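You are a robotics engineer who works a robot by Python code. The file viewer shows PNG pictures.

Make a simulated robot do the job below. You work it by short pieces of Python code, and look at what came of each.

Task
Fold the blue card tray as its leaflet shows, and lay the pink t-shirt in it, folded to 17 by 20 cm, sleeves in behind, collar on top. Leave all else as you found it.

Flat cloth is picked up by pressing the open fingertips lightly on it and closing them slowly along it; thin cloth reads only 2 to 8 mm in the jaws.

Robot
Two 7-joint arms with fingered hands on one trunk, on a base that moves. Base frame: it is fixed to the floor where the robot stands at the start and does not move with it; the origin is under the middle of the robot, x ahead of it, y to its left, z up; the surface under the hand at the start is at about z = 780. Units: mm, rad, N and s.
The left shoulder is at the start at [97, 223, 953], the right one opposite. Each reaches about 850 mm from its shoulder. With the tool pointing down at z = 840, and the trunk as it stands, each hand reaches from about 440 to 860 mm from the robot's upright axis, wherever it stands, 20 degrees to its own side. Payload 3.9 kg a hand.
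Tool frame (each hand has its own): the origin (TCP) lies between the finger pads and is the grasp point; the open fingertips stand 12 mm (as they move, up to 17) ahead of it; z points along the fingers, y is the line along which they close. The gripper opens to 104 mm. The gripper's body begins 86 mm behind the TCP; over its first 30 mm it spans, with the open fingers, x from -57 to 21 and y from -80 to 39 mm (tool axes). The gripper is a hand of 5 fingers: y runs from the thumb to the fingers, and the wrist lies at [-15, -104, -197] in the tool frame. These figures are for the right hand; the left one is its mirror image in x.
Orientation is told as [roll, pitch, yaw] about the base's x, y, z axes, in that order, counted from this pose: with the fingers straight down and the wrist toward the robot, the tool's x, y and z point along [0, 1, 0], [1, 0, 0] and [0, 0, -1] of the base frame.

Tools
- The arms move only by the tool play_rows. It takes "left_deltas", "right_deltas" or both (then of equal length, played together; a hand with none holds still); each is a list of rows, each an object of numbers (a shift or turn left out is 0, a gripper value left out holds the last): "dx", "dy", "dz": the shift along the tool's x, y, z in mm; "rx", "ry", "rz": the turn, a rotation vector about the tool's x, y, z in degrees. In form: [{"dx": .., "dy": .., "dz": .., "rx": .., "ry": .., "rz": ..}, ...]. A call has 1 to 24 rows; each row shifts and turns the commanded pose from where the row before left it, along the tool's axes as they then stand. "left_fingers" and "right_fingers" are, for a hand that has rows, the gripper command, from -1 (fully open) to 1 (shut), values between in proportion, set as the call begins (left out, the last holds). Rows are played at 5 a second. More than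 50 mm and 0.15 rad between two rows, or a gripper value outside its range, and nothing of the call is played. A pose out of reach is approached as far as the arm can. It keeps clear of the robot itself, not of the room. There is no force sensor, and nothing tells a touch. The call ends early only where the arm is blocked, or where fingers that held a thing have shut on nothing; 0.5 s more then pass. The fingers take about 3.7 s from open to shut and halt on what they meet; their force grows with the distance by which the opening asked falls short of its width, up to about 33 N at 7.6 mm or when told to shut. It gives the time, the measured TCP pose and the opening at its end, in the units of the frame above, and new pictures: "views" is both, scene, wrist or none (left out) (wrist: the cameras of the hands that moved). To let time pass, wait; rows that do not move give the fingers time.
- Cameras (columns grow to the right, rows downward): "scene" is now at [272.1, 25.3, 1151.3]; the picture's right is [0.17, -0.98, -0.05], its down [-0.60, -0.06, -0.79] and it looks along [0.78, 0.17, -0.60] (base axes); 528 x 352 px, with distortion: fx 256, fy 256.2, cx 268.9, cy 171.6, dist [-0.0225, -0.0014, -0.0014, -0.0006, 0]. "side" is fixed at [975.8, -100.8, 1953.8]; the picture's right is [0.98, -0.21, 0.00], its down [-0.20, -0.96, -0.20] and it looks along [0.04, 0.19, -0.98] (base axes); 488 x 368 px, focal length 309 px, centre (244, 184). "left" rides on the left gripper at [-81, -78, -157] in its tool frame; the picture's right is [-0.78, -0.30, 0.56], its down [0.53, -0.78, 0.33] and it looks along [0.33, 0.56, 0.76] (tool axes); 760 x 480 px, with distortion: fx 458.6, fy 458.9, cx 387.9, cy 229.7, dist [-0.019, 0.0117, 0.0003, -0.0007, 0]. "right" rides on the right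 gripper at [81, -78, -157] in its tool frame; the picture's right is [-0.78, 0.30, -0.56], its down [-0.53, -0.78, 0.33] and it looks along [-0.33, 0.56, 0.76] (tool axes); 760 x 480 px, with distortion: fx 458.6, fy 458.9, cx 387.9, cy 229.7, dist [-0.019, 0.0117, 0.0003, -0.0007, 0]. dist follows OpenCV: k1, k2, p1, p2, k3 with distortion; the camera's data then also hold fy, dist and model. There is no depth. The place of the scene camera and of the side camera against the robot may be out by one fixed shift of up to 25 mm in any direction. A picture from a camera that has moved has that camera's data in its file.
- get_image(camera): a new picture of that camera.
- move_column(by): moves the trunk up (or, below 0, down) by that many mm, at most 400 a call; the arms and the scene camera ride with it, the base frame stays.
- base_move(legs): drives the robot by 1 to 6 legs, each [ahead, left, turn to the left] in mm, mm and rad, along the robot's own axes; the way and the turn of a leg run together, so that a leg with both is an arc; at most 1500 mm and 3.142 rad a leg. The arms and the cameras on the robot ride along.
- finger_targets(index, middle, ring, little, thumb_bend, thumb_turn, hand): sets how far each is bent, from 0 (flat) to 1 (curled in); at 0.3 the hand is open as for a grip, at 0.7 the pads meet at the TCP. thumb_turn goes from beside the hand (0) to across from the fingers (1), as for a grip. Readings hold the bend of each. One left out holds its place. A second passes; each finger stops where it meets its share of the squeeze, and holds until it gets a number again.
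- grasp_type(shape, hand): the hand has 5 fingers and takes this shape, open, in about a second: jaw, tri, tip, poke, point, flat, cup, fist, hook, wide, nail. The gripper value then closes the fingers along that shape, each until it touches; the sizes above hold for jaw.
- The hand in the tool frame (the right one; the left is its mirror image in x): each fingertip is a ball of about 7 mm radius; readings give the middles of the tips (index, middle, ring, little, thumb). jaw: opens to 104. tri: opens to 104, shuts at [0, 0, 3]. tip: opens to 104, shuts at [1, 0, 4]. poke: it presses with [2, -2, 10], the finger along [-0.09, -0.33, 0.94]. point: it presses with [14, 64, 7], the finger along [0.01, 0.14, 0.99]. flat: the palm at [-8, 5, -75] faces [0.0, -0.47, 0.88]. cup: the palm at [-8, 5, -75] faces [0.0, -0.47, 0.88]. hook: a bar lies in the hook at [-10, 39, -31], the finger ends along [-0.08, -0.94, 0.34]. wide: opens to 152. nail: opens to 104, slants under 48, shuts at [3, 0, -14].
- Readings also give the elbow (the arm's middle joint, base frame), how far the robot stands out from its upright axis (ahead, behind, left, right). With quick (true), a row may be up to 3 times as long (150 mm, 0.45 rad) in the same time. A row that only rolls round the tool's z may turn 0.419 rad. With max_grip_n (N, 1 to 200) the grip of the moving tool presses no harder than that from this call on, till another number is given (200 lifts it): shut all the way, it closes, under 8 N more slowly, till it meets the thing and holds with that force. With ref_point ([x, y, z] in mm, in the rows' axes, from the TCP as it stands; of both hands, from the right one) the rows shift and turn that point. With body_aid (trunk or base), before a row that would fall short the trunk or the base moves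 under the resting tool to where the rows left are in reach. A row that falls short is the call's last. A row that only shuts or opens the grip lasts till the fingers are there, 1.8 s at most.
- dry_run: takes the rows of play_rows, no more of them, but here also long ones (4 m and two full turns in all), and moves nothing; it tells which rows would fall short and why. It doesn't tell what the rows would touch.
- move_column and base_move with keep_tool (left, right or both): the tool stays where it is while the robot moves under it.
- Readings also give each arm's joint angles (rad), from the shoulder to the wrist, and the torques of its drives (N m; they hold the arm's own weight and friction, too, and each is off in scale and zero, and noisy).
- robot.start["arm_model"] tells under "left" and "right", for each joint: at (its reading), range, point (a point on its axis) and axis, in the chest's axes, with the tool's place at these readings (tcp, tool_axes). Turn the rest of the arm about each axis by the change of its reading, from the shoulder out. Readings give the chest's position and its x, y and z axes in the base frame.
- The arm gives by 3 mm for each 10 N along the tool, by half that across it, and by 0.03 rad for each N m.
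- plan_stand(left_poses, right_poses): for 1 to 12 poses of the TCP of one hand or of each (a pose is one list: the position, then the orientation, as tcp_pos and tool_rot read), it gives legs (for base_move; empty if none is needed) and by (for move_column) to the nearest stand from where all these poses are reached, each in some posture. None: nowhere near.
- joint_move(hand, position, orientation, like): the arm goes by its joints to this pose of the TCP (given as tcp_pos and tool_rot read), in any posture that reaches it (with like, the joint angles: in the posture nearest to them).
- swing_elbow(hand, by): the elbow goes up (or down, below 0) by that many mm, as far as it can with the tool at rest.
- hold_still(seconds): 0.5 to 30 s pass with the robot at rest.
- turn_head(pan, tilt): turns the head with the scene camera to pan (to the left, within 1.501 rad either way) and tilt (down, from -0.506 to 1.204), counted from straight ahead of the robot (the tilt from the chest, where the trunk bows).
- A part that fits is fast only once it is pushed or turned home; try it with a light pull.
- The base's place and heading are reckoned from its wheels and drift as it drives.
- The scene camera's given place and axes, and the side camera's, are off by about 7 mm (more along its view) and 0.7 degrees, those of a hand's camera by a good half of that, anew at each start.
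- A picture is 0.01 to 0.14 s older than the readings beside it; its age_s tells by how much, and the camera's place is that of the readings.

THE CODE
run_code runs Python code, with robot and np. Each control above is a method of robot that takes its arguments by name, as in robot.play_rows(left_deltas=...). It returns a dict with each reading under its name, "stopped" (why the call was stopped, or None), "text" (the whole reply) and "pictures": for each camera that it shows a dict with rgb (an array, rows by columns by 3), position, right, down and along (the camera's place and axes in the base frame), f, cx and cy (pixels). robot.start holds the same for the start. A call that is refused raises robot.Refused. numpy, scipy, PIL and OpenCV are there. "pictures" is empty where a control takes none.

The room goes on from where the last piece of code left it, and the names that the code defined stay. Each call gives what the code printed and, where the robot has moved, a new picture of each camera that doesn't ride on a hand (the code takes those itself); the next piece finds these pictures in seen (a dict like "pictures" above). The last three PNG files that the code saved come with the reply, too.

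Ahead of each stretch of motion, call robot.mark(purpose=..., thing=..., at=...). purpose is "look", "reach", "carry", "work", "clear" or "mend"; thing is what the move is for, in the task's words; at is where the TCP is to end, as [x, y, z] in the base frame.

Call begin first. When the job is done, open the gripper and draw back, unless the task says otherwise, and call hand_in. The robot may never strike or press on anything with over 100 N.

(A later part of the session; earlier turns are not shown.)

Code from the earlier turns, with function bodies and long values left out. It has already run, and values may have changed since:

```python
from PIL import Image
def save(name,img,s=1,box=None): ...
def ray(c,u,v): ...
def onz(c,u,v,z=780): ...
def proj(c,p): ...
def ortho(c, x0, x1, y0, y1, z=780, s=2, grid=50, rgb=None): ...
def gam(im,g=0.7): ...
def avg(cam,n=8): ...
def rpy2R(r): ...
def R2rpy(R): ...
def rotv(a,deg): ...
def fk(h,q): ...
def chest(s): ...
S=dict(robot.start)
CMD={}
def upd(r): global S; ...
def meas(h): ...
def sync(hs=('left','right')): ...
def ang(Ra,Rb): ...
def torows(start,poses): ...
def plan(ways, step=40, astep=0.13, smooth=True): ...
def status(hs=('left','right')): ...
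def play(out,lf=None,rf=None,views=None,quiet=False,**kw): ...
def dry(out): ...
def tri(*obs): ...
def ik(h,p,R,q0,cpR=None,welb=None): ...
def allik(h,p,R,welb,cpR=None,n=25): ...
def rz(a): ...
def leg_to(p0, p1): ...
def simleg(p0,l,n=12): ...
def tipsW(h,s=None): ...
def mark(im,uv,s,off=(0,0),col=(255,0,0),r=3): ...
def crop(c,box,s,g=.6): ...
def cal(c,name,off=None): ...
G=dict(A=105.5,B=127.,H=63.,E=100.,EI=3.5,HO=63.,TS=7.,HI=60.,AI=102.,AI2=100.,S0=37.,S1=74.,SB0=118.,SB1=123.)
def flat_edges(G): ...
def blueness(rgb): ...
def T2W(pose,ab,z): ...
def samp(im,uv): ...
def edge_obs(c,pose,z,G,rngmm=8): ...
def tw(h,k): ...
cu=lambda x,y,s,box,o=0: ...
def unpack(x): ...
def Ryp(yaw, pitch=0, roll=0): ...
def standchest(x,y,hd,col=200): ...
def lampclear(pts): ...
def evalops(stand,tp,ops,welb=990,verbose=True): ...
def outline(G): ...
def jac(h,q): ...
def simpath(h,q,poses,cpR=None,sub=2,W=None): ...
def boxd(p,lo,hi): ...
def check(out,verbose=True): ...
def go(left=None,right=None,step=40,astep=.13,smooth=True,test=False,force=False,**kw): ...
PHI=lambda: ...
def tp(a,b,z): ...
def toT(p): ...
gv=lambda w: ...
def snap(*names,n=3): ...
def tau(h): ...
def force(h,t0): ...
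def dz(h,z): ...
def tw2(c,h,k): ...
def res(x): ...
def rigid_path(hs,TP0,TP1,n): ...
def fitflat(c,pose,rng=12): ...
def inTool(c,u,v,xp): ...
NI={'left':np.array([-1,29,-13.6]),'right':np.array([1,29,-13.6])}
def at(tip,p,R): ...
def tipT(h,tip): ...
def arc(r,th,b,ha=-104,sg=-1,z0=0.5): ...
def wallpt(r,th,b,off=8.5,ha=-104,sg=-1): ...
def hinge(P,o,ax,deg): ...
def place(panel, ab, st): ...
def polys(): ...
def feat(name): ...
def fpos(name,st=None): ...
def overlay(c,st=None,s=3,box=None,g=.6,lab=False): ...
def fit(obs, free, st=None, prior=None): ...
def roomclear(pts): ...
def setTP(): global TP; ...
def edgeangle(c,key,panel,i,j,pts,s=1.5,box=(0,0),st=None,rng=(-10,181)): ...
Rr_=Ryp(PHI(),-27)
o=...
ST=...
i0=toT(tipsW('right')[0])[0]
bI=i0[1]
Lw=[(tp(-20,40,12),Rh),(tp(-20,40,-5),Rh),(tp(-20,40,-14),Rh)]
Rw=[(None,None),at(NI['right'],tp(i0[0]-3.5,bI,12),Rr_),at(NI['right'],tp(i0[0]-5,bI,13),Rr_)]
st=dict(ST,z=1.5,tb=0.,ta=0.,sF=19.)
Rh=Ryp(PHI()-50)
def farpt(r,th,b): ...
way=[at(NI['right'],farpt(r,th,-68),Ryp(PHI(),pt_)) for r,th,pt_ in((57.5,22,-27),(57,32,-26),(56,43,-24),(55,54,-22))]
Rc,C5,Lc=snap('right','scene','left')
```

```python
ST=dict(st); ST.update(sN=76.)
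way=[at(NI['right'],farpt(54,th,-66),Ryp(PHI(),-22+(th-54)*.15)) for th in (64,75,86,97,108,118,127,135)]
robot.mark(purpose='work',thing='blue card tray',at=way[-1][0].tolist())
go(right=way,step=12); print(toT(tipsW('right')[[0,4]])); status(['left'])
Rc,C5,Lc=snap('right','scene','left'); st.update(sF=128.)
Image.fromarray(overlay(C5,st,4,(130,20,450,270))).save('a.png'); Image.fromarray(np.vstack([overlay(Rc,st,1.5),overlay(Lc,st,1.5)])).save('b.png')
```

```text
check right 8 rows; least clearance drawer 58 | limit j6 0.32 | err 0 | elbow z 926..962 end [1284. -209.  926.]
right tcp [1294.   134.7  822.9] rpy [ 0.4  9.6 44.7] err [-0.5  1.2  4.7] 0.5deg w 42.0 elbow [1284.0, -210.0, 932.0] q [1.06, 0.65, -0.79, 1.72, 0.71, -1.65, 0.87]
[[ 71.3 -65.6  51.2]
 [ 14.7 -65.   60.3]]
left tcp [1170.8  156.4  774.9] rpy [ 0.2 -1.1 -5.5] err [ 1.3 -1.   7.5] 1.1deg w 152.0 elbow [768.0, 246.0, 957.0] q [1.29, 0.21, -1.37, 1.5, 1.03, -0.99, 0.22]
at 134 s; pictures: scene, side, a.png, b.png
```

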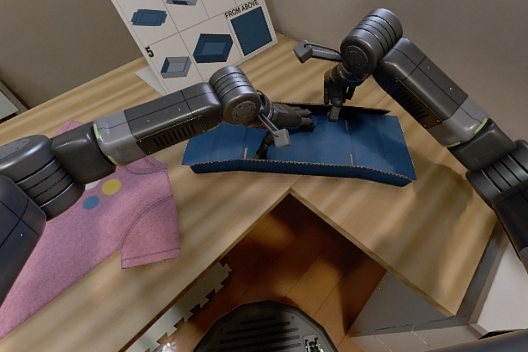

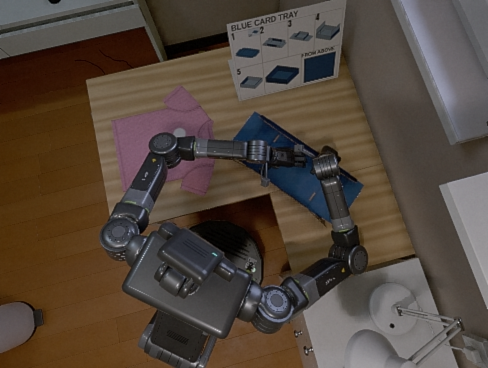

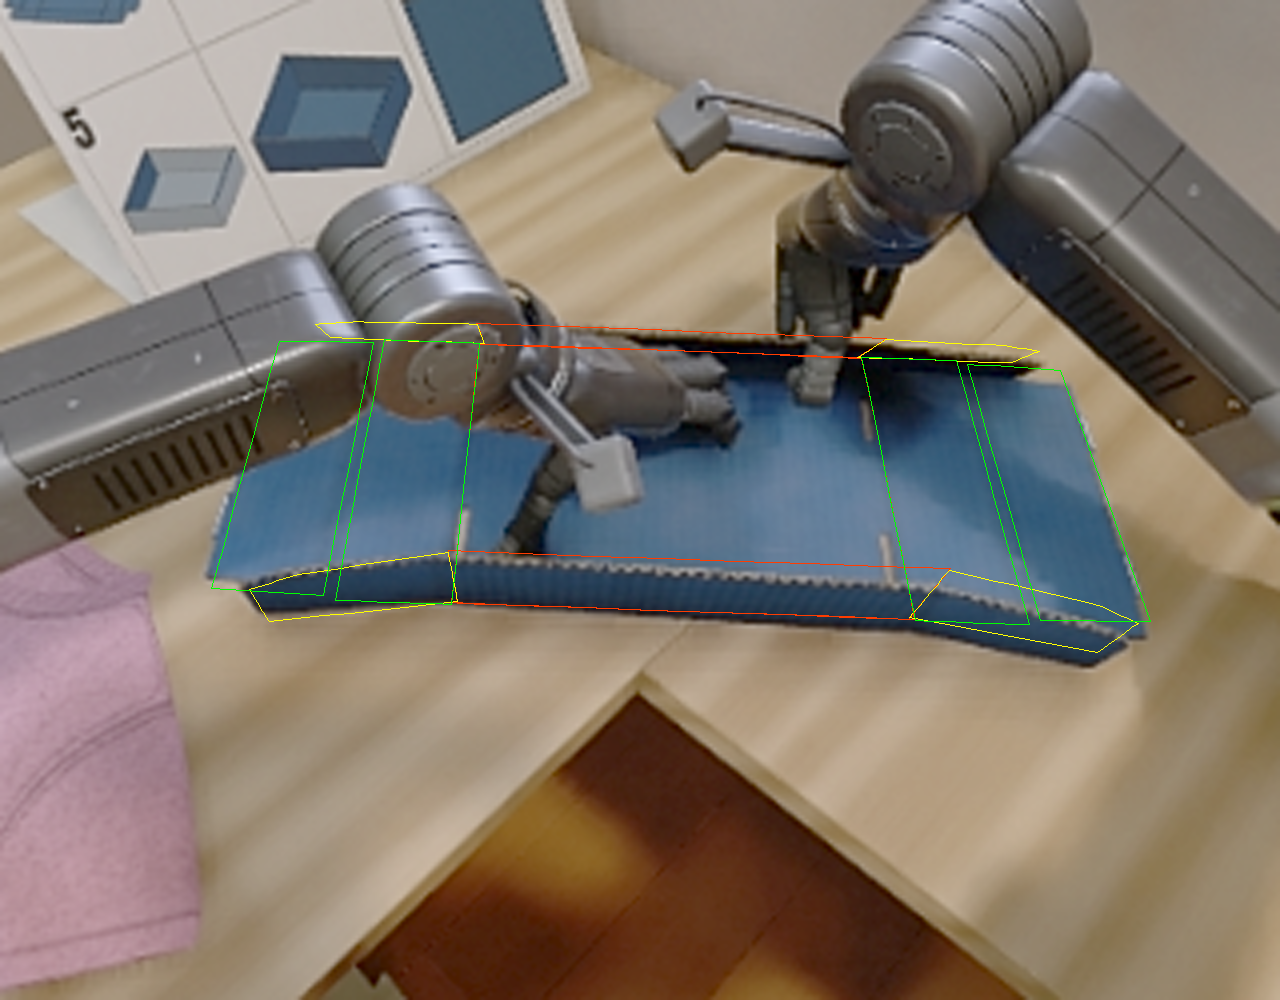

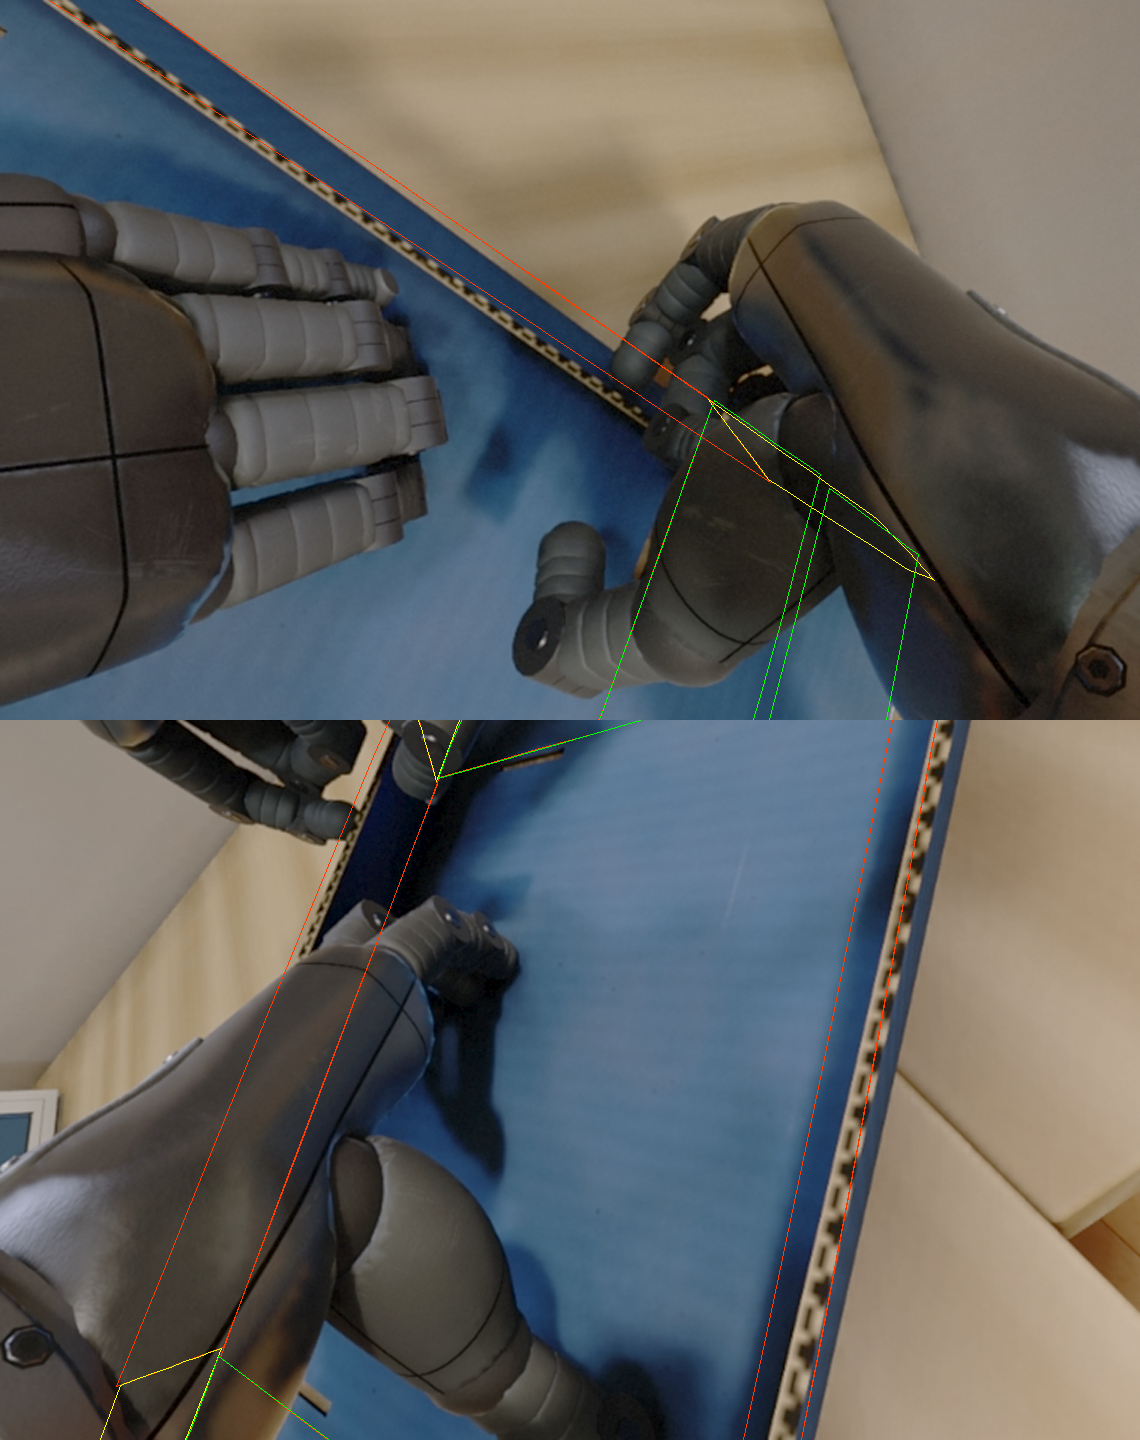

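```python
o={'iL2':(207,577),'slotFR':(867,420),'slotNR':(886,559),'iR1':(1064,384),'iR2':(1146,638),'eNL3':(240,586),'eNR3':(1128,644)}
ST=fit([(C5,4,(130,20),o),(Lc,1.5,(0,0),{'slotFR':(534,40)})],['x','y','yaw','sN'],st); setTP()
print(edgeangle(Rc,'sF','sF',1,2,[(200,103),(500,317)],rng=(100,150)),toT(tipsW('right')[0]))
go(right=[at(NI['right'],farpt(54,139,-66),Ryp(PHI(),-9))],step=6); print(toT(tipsW('right')[0]))
Rc=snap('right',n=1); save('a.png',overlay(Rc,dict(ST,sF=133.),1.5))
e=meas('right')[0]-CMD['right'][0]
way=[at(NI['right'],farpt(54,th,-66),Ryp(PHI(),-12)) for th in (124,106,88,70,58)]
go(right=way,step=19)
Rc,C5,Lc=snap('right','scene','left'); ST.update(sF=72.)
Image.fromarray(overlay(C5,ST,4,(130,20,450,270))).save('c.png'); Image.fromarray(np.vstack([overlay(Rc,ST,1.5),overlay(Lc,ST,1.5)])).save('b.png')
```

```text
{'x': 1213.7, 'y': 150.0, 'yaw': 42.6, 'sN': 78.3} rms px 0.79
(np.float64(126.5), np.float64(1.2)) [[ 78.6 -64.3  51.2]]
 check right 2 rows; least clearance drawer 53 | limit j6 0.34 | err 0 | elbow z 925..927 end [1283. -216.  925.]
right tcp [1286.5  127.7  820.5] rpy [ 0.5  8.7 43. ] err [-0.6  1.3  5.2] 0.7deg w 44.0 elbow [1283.0, -216.0, 928.0] q [1.03, 0.66, -0.79, 1.78, 0.68, -1.67, 0.92]
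[[ 70.9 -64.4  48.4]]
 check right 5 rows; least clearance drawer 69 | limit j6 0.31 | err 0 | elbow z 934..946 end [1277. -168.  946.]
right tcp [1338.4  174.6  820.3] rpy [ 0.3 11.7 42.8] err [-0.6  0.4  3.9] 0.4deg w 42.8 elbow [1277.0, -168.0, 946.0] q [1.16, 0.55, -0.8, 1.4, 0.71, -1.58, 0.74]
at 136 s; pictures: scene, side, a.png, c.png, b.png
```

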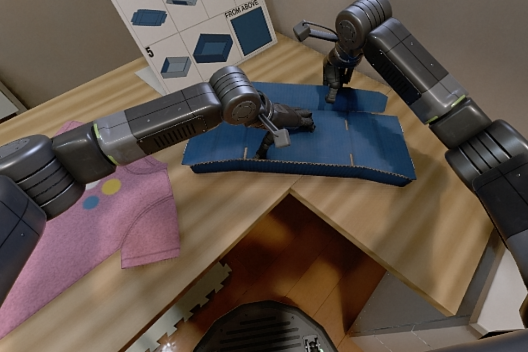

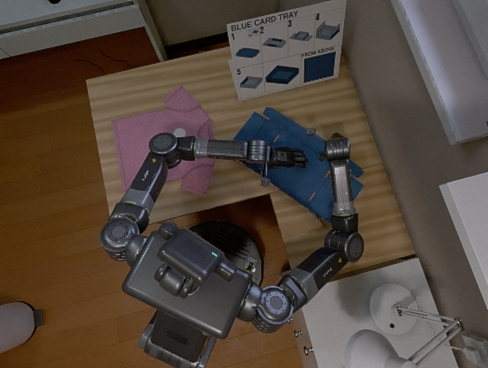

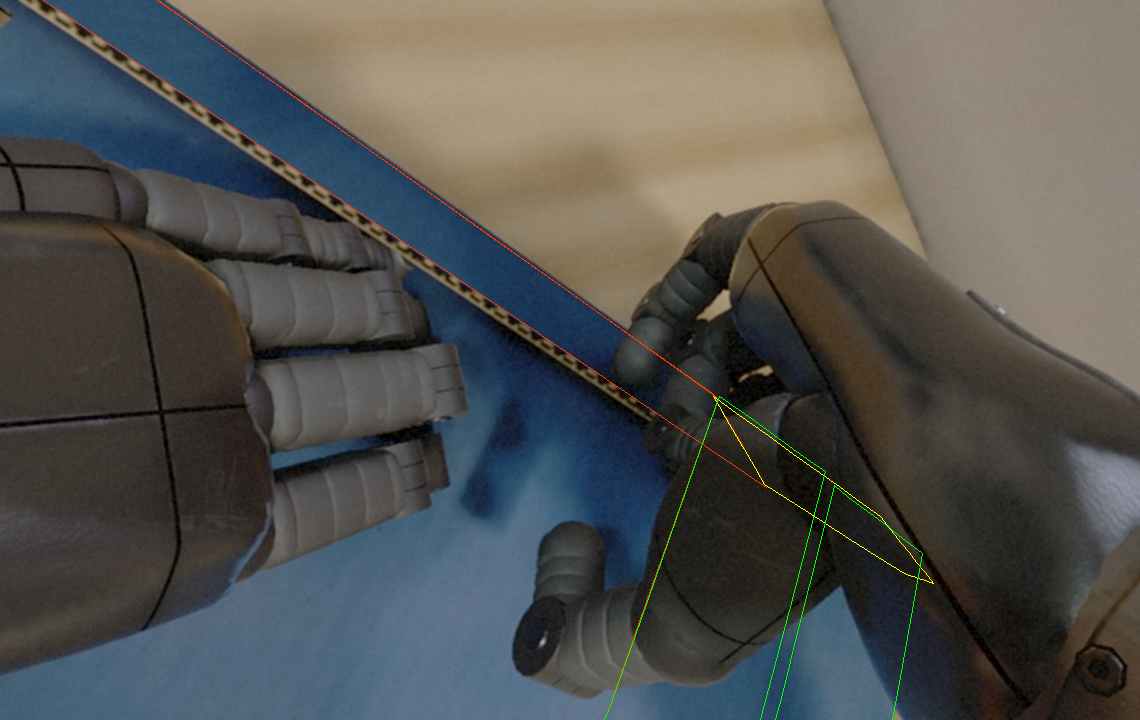

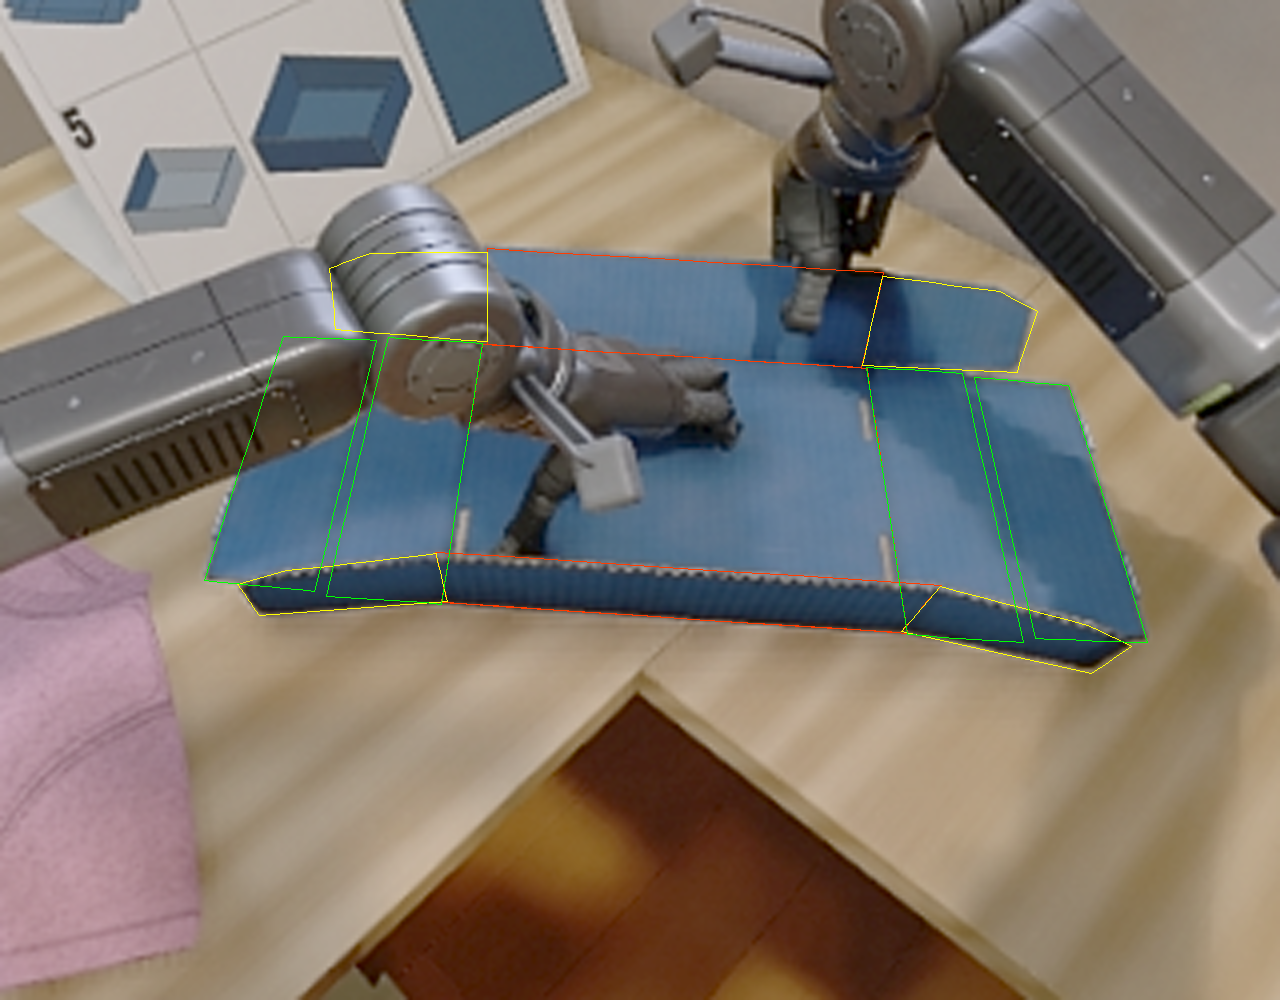

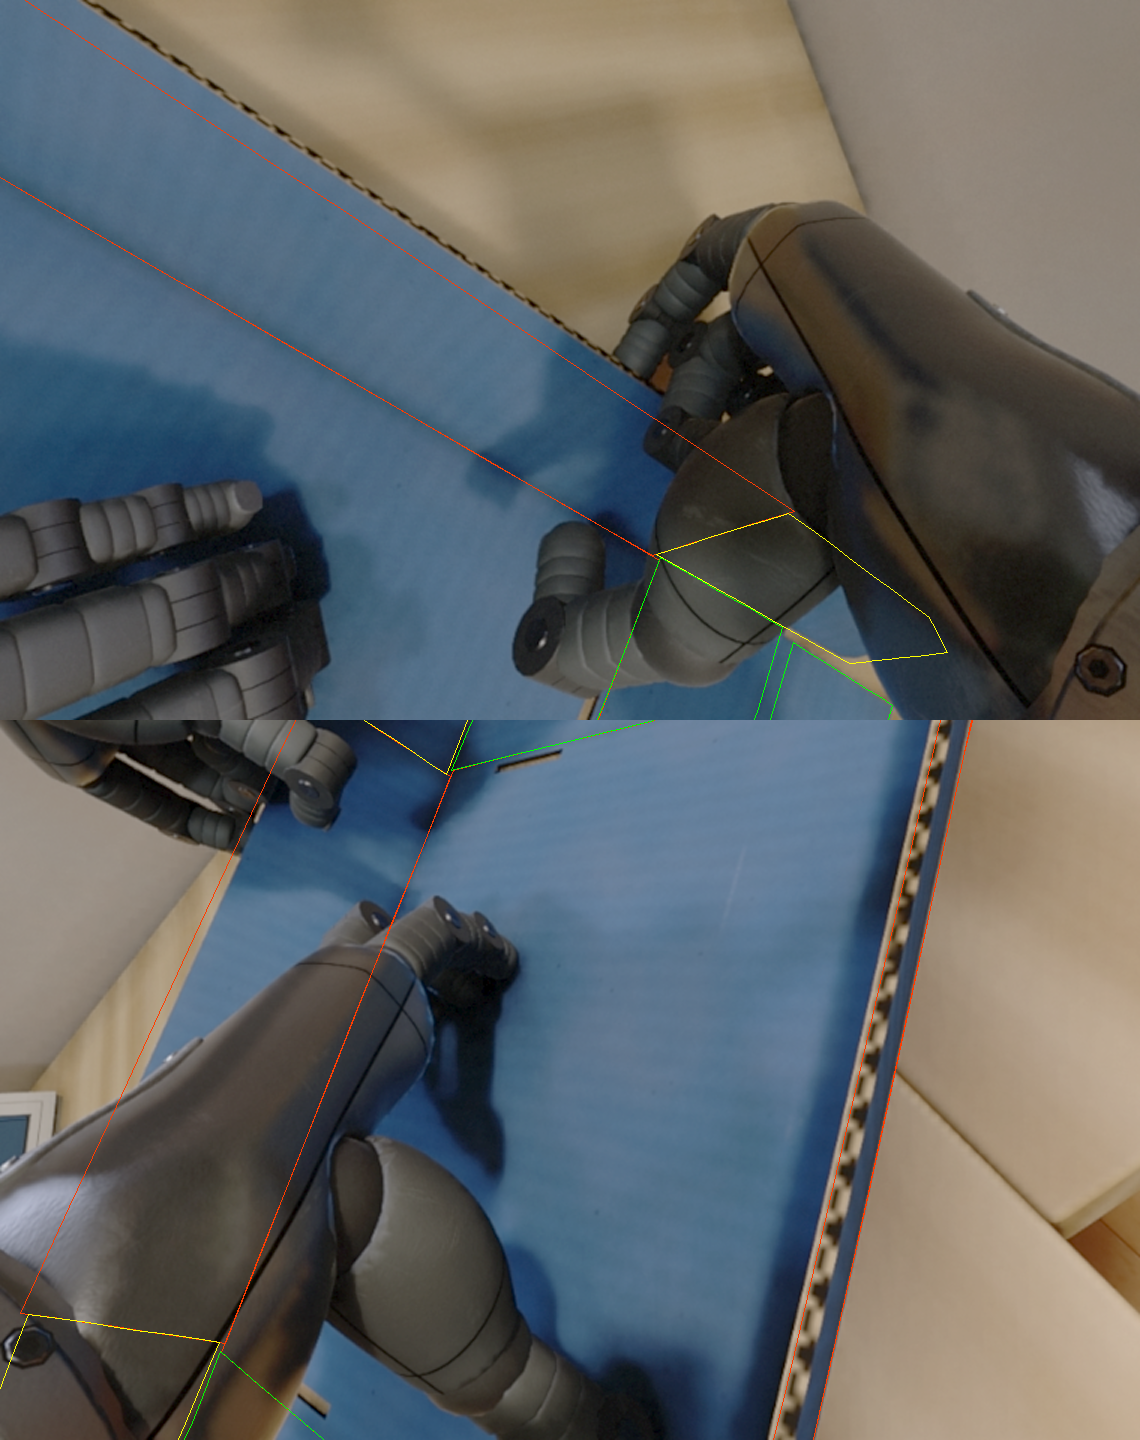

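```python
robot.mark(purpose='reach',thing='blue card tray',at=tp(150,-190,95).tolist())
go(right=[(CMD['right'][0]+[10,8,14],None),(tp(150,-110,100),Ryp(PHI()+25,0)),(tp(155,-190,100),Ryp(PHI()+50,8))],step=[15,35,35])
upd(robot.grasp_type(shape='poke',hand='right')); print(S['right_fingertips'],S['right_bend'])
Rc,C5,S5=snap('right','scene','side')
Image.fromarray(overlay(C5,ST,4,(130,20,450,270))).save('a.png'); Image.fromarray(overlay(Rc,ST,1.5)).save('b.png')
```

```text
check right 10 rows; least clearance drawer 83 | limit j6 0.43 | err 0 | elbow z 950..972 end [1311. -251.  972.]
right tcp [1456.8  115.3  881.2] rpy [ 0.4 -8.2 92.7] err [ 0.4  0.2 -0.2] 0.5deg w 42.8 elbow [1309.0, -250.0, 971.9] q [1.13, 0.82, -0.55, 1.17, 1.41, -1.26, -0.61]
[[1.8, 5.0, 3.8], [-8.6, -3.8, -44.3], [-25.3, -7.3, -48.6], [-37.5, -7.9, -56.2], [10.7, -0.7, -38.7]] [0.68, 0.91, 0.91, 0.92, 1.0, 0.94]
at 141 s; pictures: scene, side, a.png, b.png
```

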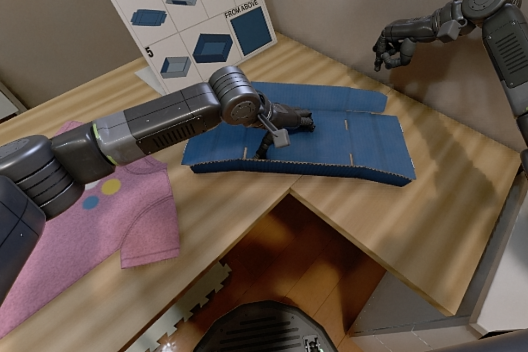

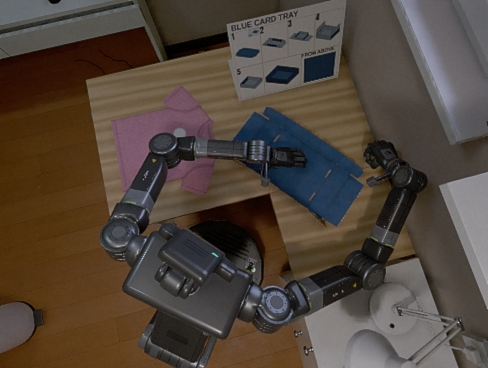

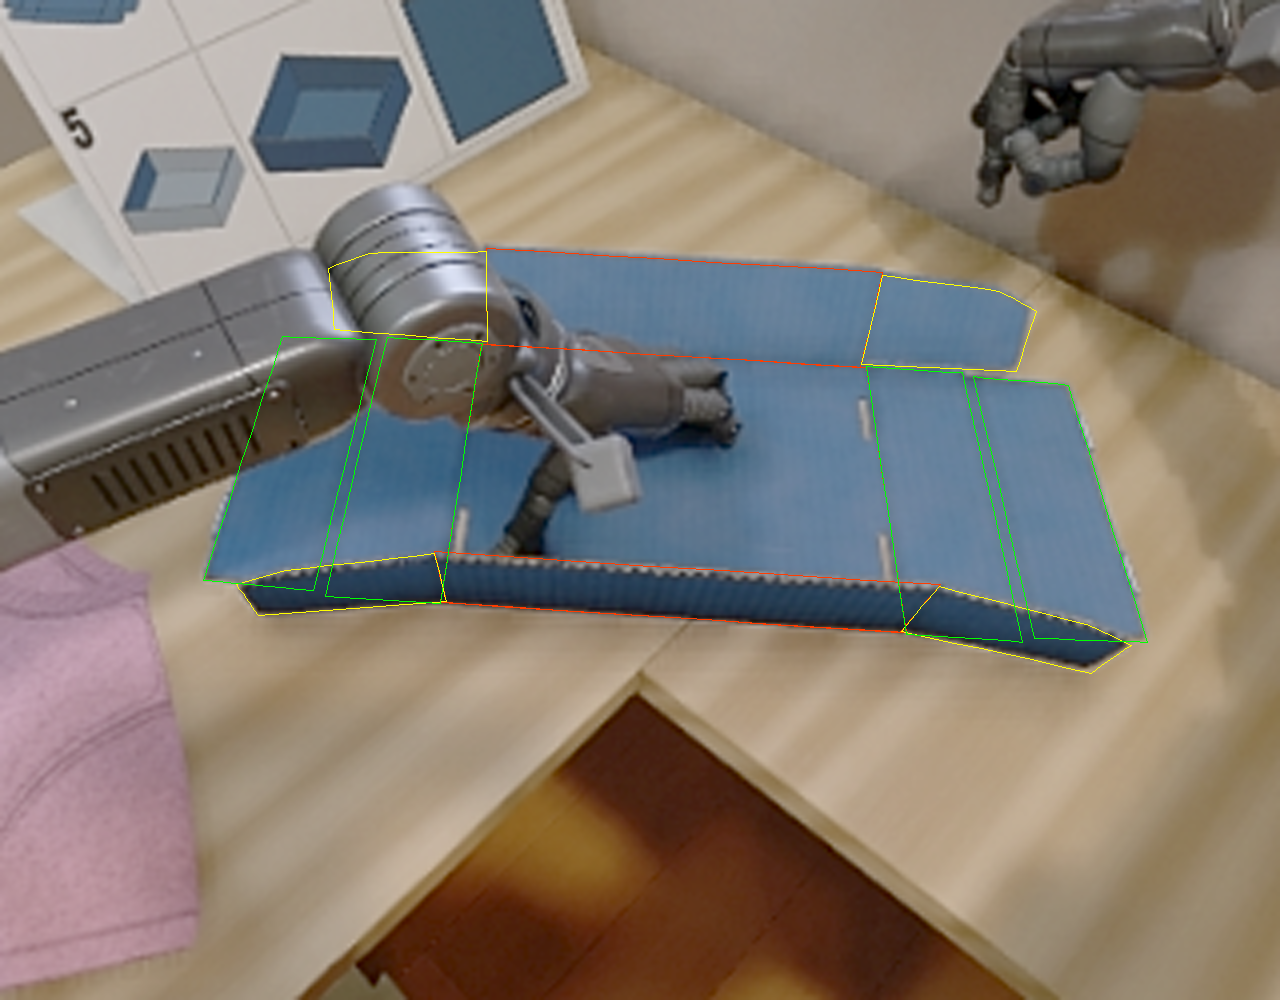

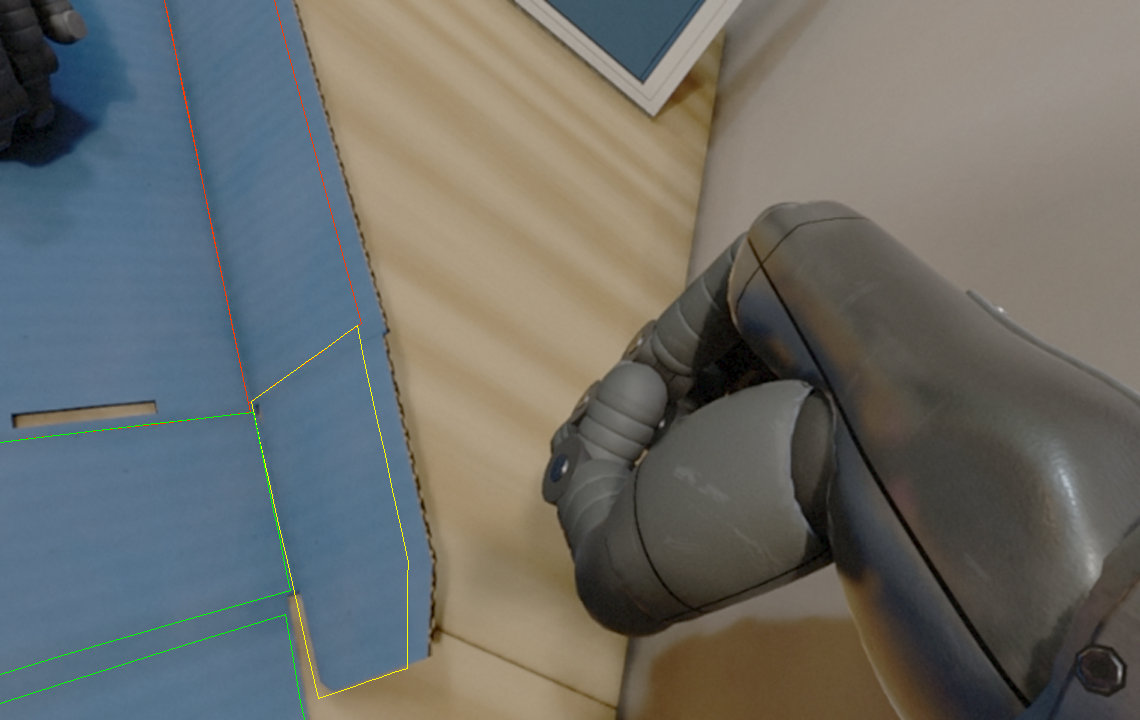

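```python
print(edgeangle(Rc,'sF','sF',1,2,[(330,125),(375,295)],rng=(40,100)))
ST.update(sF=63.)
PK={'right':np.array([1.8,5,3.8]),'left':np.array([-1.8,5,3.8])}
def earpt(name,e,s=68,h=40,off=9.5,dwall=0):
    sa=1 if name[1]=='F' else -1; sb=1 if name[2]=='L' else -1; t=dict(ST); t[name]=e; t['s'+name[1]]+=dwall
    b0=G['B']-G['EI']; P=place(name,np.array([(G['A']+h,b0+s),(G['A']+h+1,b0+s),(G['A']+h,b0+s+1)])*[sa,sb],t)
    n=np.cross(P[1]-P[0],P[2]-P[0])*sa*sb; return P[0]-n*off
Re=Ryp(PHI()+55,0)
way=[at(PK['right'],earpt('eFR',-14)+[0,0,25],Re),at(PK['right'],earpt('eFR',-10),Re)]+[at(PK['right'],earpt('eFR',e),Re) for e in np.arange(10,161,15)]
print(toT([w[0] for w in way]))
robot.mark(purpose='work',thing='blue card tray',at=way[-1][0].tolist())
go(right=way,step=[35,20]+[22]*11); status(['left'])
Rc,C5,Lc=snap('right','scene','left',n=2); st=dict(ST,eFR=155.)
Image.fromarray(overlay(C5,st,4,(130,20,450,270))).save('a.png'); Image.fromarray(np.vstack([overlay(Rc,st,1.5),overlay(Lc,st,1.5)])).save('b.png')
```

```text
(np.float64(62.0), np.float64(0.9))
[[ 143.6 -191.9   54.3]
 [ 139.6 -193.5   31.3]
 [ 118.6 -196.8   42.1]
 [ 102.8 -193.9   50.1]
 [  88.3 -186.4   57.5]
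 [  76.  -175.    63.8]
 [  66.7 -160.4   68.5]
 [  61.1 -143.6   71.3]
 [  59.6 -125.8   72.1]
 [  62.3 -108.1   70.7]
 [  68.9  -91.8   67.4]
 [  79.1  -78.    62.2]
 [  92.1  -67.6   55.6]]
 check right 16 rows; least clearance drawer 58 | limit j6 0.68 | err 0 | elbow z 943..967 end [1294. -221.  943.]
right tcp [1327.1  162.8  838. ] rpy [ 0.5 -0.1 97.7] err [-0.1  0.2  1. ] 0.5deg w 0.0 elbow [1293.0, -221.0, 945.0] q [1.09, 0.7, -0.7, 1.46, 1.22, -1.29, -0.28]
left tcp [1171.2  156.2  774.8] rpy [ 0.3 -1.  -5.7] err [ 1.7 -1.2  7.4] 1.2deg w 152.0 elbow [768.0, 246.0, 957.0] q [1.3, 0.21, -1.37, 1.5, 1.03, -0.99, 0.22]
at 145 s; pictures: scene, side, a.png, b.png
```

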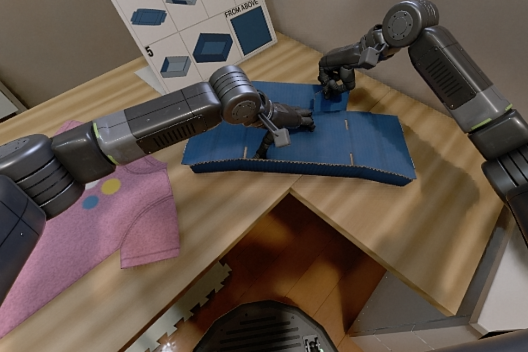

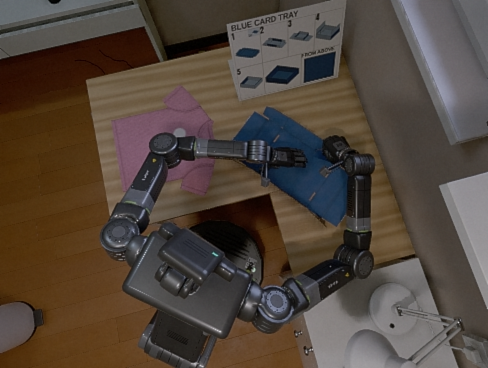

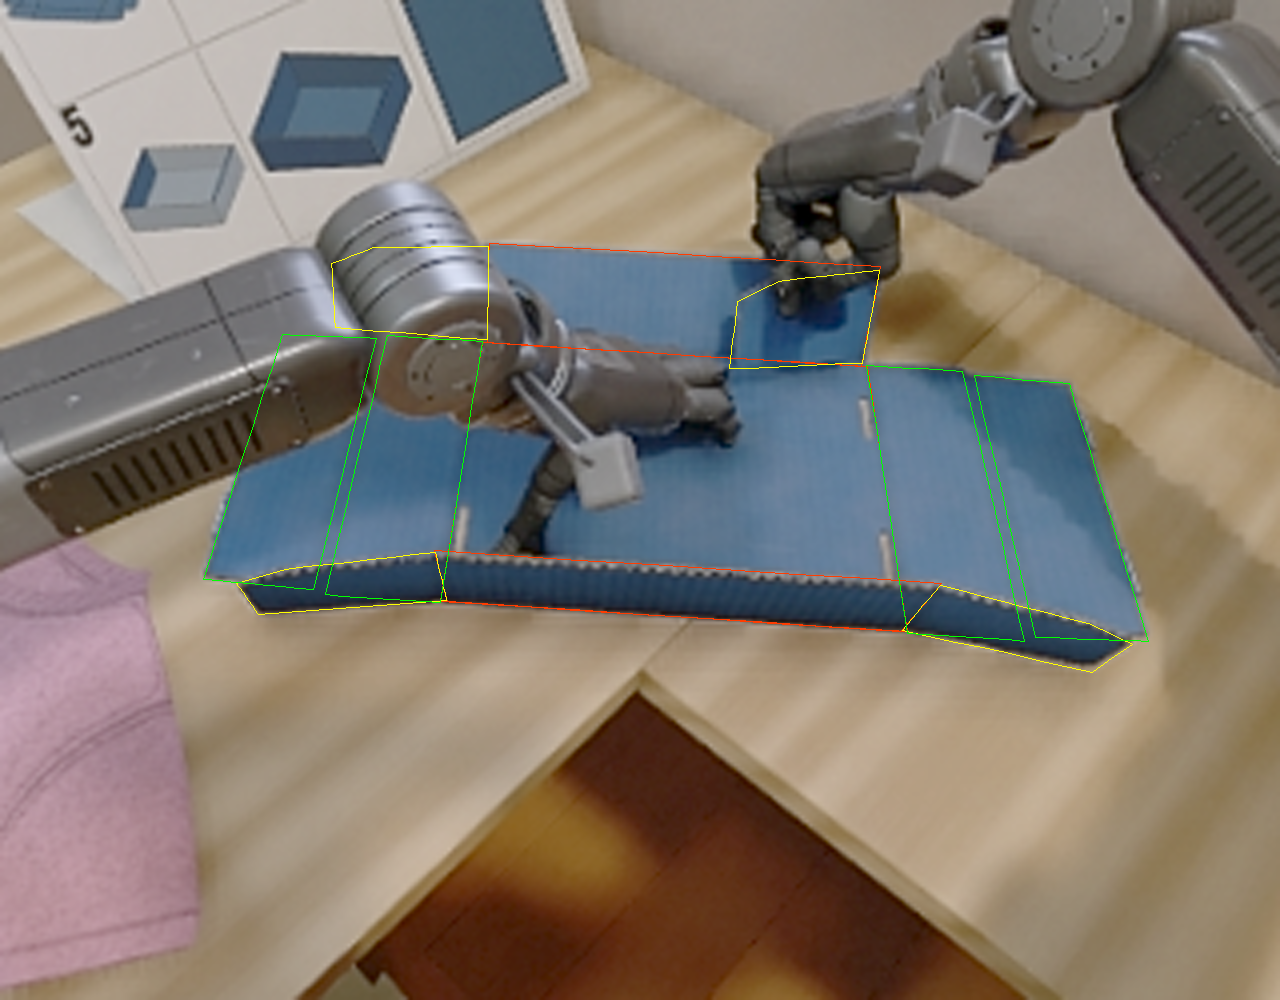

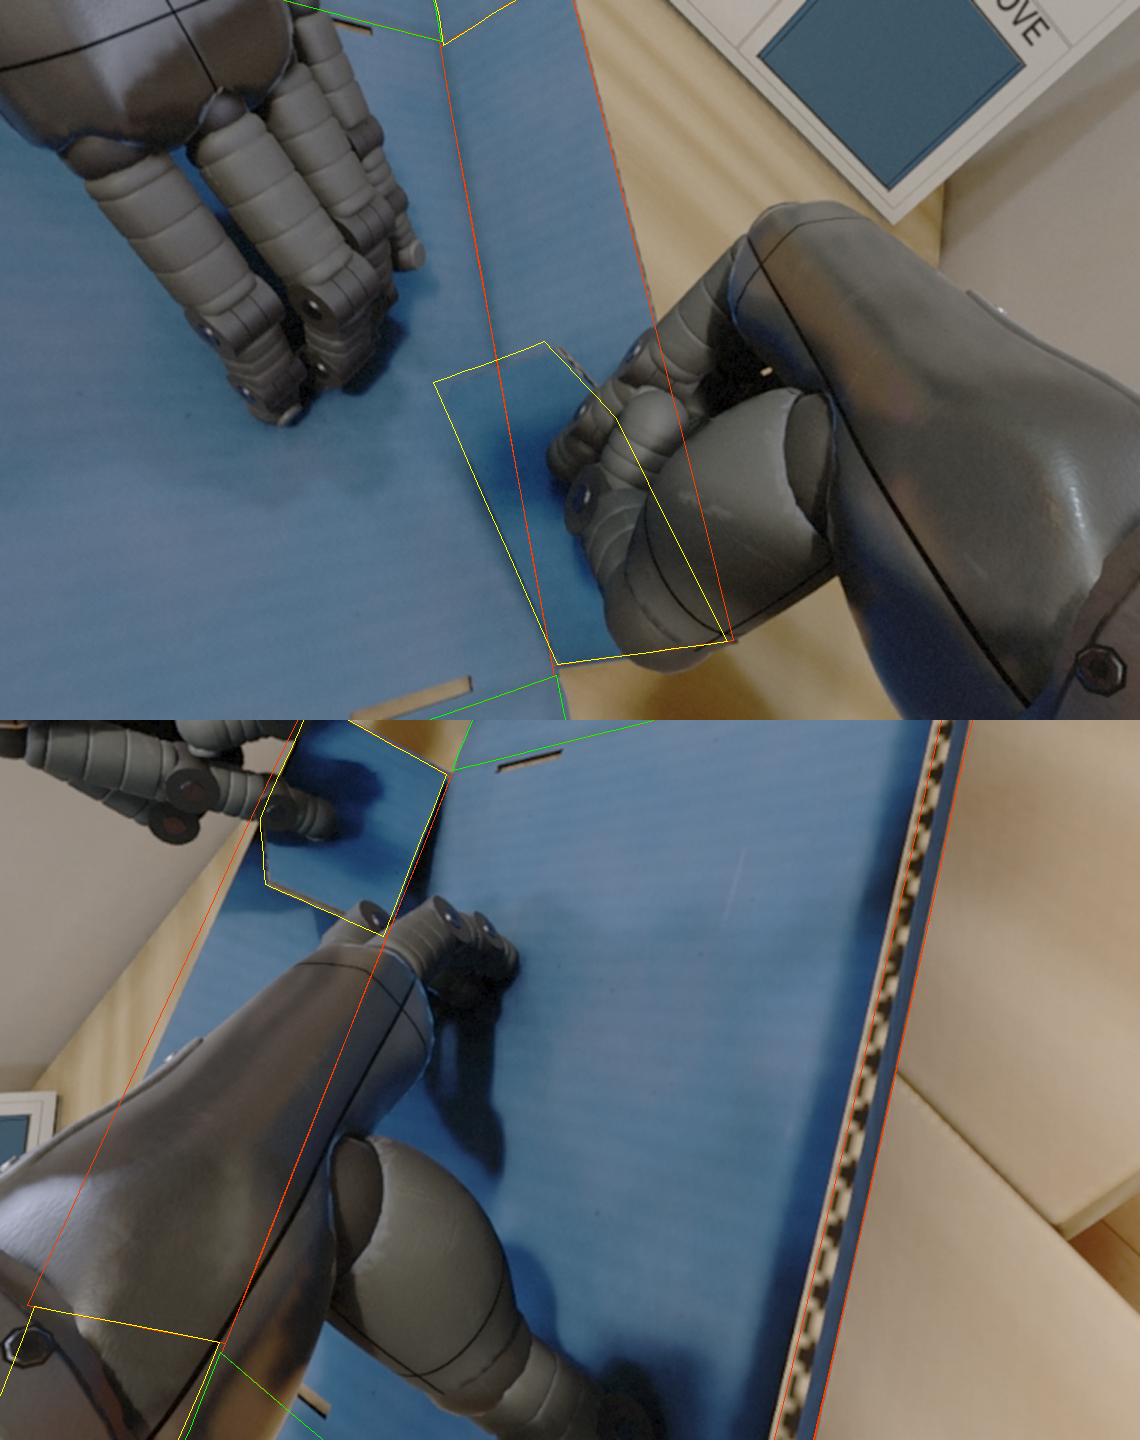

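```python
Rn=Ryp(PHI()+75,0)
way=[at(PK['right'],earpt('eFR',e),Re) for e in (140,115,90,68)]+[at(PK['right'],tp(40,-195,92),Ryp(PHI()+62)),at(PK['right'],tp(-100,-200,100),Rn),at(PK['right'],earpt('eNR',-26)+[0,0,45],Rn)]
robot.mark(purpose='reach',thing='blue card tray',at=way[-1][0].tolist())
go(right=way,step=[30]*4+[35,40,35],test=True)
go(right=way,step=[30]*4+[35,40,35])
Rc,C5,Lc=snap('right','scene','left',n=2); st=dict(ST,eFR=85.)
Image.fromarray(overlay(C5,st,4,(130,20,450,270))).save('a.png'); Image.fromarray(np.vstack([overlay(Rc,st,1.5),overlay(Lc,st,1.5)])).save('b.png')
```

```text
check right 12 rows; least clearance lamp -39 | limit j4 0.27 | err 0 | elbow z 945..1124 end [1274. -469. 1124.]
dry: every row is in reach
right fingertips at the last pose, as now bent (base frame): [[1228.0, -87.0, 860.0], [1238.0, -86.0, 910.0], [1255.0, -82.0, 918.0], [1268.0, -78.0, 925.0], [1226.0, -93.0, 904.0]]
 check right 12 rows; least clearance lamp -39 | limit j4 0.27 | err 0 | elbow z 945..1124 end [1274. -469. 1124.]
 check right 12 rows; least clearance lamp -39 | limit j4 0.27 | err 0 | elbow z 945..1124 end [1274. -469. 1124.]
Traceback (most recent call last):
  File "code74", line 5, in <module>
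    go(right=way,step=[30]*4+[35,40,35])
    ~~^^^^^^^^^^^^^^^^^^^^^^^^^^^^^^^^^^
  File "code20", line 26, in go
    if not ok and not force: check(out); raise RuntimeError('check failed')
                                         ^^^^^^^^^^^^^^^^^^^^^^^^^^^^^^^^^^
RuntimeError: check failed
at 145 s; pictures: scene, side
```

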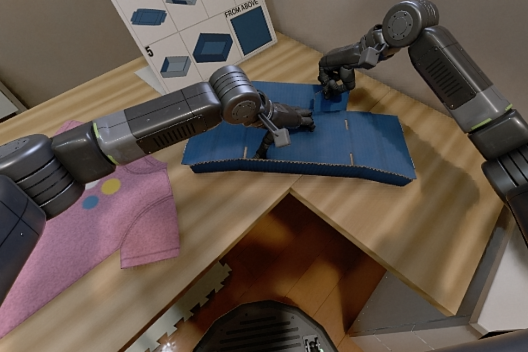

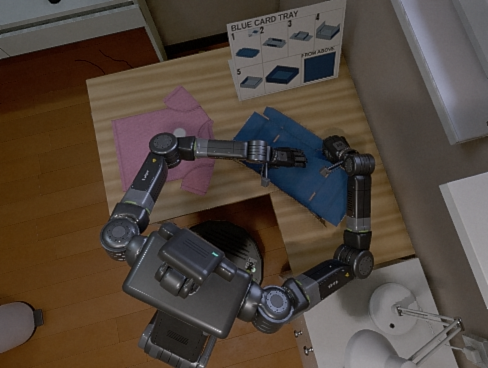

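```python
def nr(yw,pt_,rl=0):
    Rn=Ryp(PHI()+yw,pt_,rl)
    return [at(PK['right'],earpt('eFR',e),Re) for e in (140,115,90,68)]+[at(PK['right'],tp(40,-195,90),Ryp(PHI()+(55+yw)/2)),at(PK['right'],tp(-100,-200,92),Rn),at(PK['right'],earpt('eNR',-26)+[0,0,40],Rn)],\
      [at(PK['right'],earpt('eNR',-20),Rn)]+[at(PK['right'],earpt('eNR',e),Rn) for e in np.arange(-5,161,15)]
for yw,pt_,rl in((10,0,0),(25,0,0),(40,0,0),(55,0,0),(40,0,15),(55,0,15),(40,10,0)):
    a,b=nr(yw,pt_,rl); print(yw,pt_,rl); check(plan({'right':a+b},30))
```

```text
10 0 0
 check right 29 rows; least clearance lamp -8 | limit j4 0.00 | err 47 | elbow z 907..1092 end [1283. -287.  907.]
25 0 0
 check right 28 rows; least clearance lamp -52 | limit j4 0.00 | err 23 | elbow z 918..1137 end [1288. -314.  918.]
40 0 0
 check right 27 rows; least clearance lamp -62 | limit j4 0.04 | err 0 | elbow z 925..1156 end [1289. -331.  925.]
55 0 0
 check right 27 rows; least clearance lamp -62 | limit j4 0.13 | err 0 | elbow z 926..1159 end [1290. -335.  926.]
40 0 15
 check right 27 rows; least clearance lamp -62 | limit j4 0.20 | err 0 | elbow z 930..1177 end [1287. -355.  930.]
55 0 15
 check right 27 rows; least clearance lamp -55 | limit j4 0.32 | err 0 | elbow z 932..1141 end [1292. -340.  932.]
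40 10 0
 check right 27 rows; least clearance lamp -62 | limit j4 0.00 | err 2 | elbow z 945..1194 end [1292. -375.  951.]
at 145 s; pictures: none, as the robot has not moved
```

```python
for yw,pt_,rl in((90,0,0),(105,0,0),(120,0,0),(105,10,0),(120,10,0),(105,0,-12),(90,0,15),(135,5,0)):
    a,b=nr(yw,pt_,rl); print(yw,pt_,rl); check(plan({'right':a+b},30))
```

```text
90 0 0
 check right 28 rows; least clearance lamp 13 | limit j4 0.37 | err 0 | elbow z 931..1062 end [1295. -306.  931.]
105 0 0
 check right 29 rows; least clearance drawer 37 | limit j6 0.40 | err 0 | elbow z 929..1014 end [1295. -281.  929.]
120 0 0
 check right 30 rows; least clearance drawer 41 | limit j6 0.23 | err 0 | elbow z 929..987 end [1293. -253.  929.]
105 10 0
 check right 29 rows; least clearance drawer 28 | limit j6 0.42 | err 0 | elbow z 921..1017 end [1290. -301.  921.]
120 10 0
 check right 30 rows; least clearance drawer 30 | limit j6 0.21 | err 0 | elbow z 920..978 end [1289. -263.  920.]
105 0 -12
 check right 29 rows; least clearance lamp -13 | limit j4 0.33 | err 0 | elbow z 927..1098 end [1293. -315.  927.]
90 0 15
 check right 28 rows; least clearance drawer 37 | limit j6 0.36 | err 0 | elbow z 929..999 end [1295. -273.  929.]
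135 5 0
 check right 32 rows; least clearance drawer 50 | limit j6 0.04 | err 0 | elbow z 927..979 end [1288. -225.  927.]
at 145 s; pictures: none, as the robot has not moved
```

```python
a,b=nr(108,0,0); Rn=Ryp(PHI()+108)
robot.mark(purpose='reach',thing='blue card tray',at=a[-1][0].tolist())
go(right=a,step=[30]*4+[30,35,30])
Rc,C5,Lc=snap('right','scene','left',n=2); st=dict(ST,eFR=85.)
Image.fromarray(overlay(C5,st,4,(130,20,450,270))).save('a.png'); Image.fromarray(np.vstack([overlay(Rc,st,1.5),overlay(Lc,st,1.5)])).save('b.png')
```

```text
check right 14 rows; least clearance lamp 42 | limit j6 0.38 | err 0 | elbow z 945..1007 end [1295. -420. 1007.]
right tcp [1231.6  -84.6  858.3] rpy [ -0.2  -0.3 150.8] err [0.9 0.1 0.2] 0.4deg w 0.0 elbow [1292.0, -420.0, 1010.0] q [0.59, 1.32, -0.4, 2.03, 1.98, -1.44, -1.11]
at 149 s; pictures: scene, side, a.png, b.png
```

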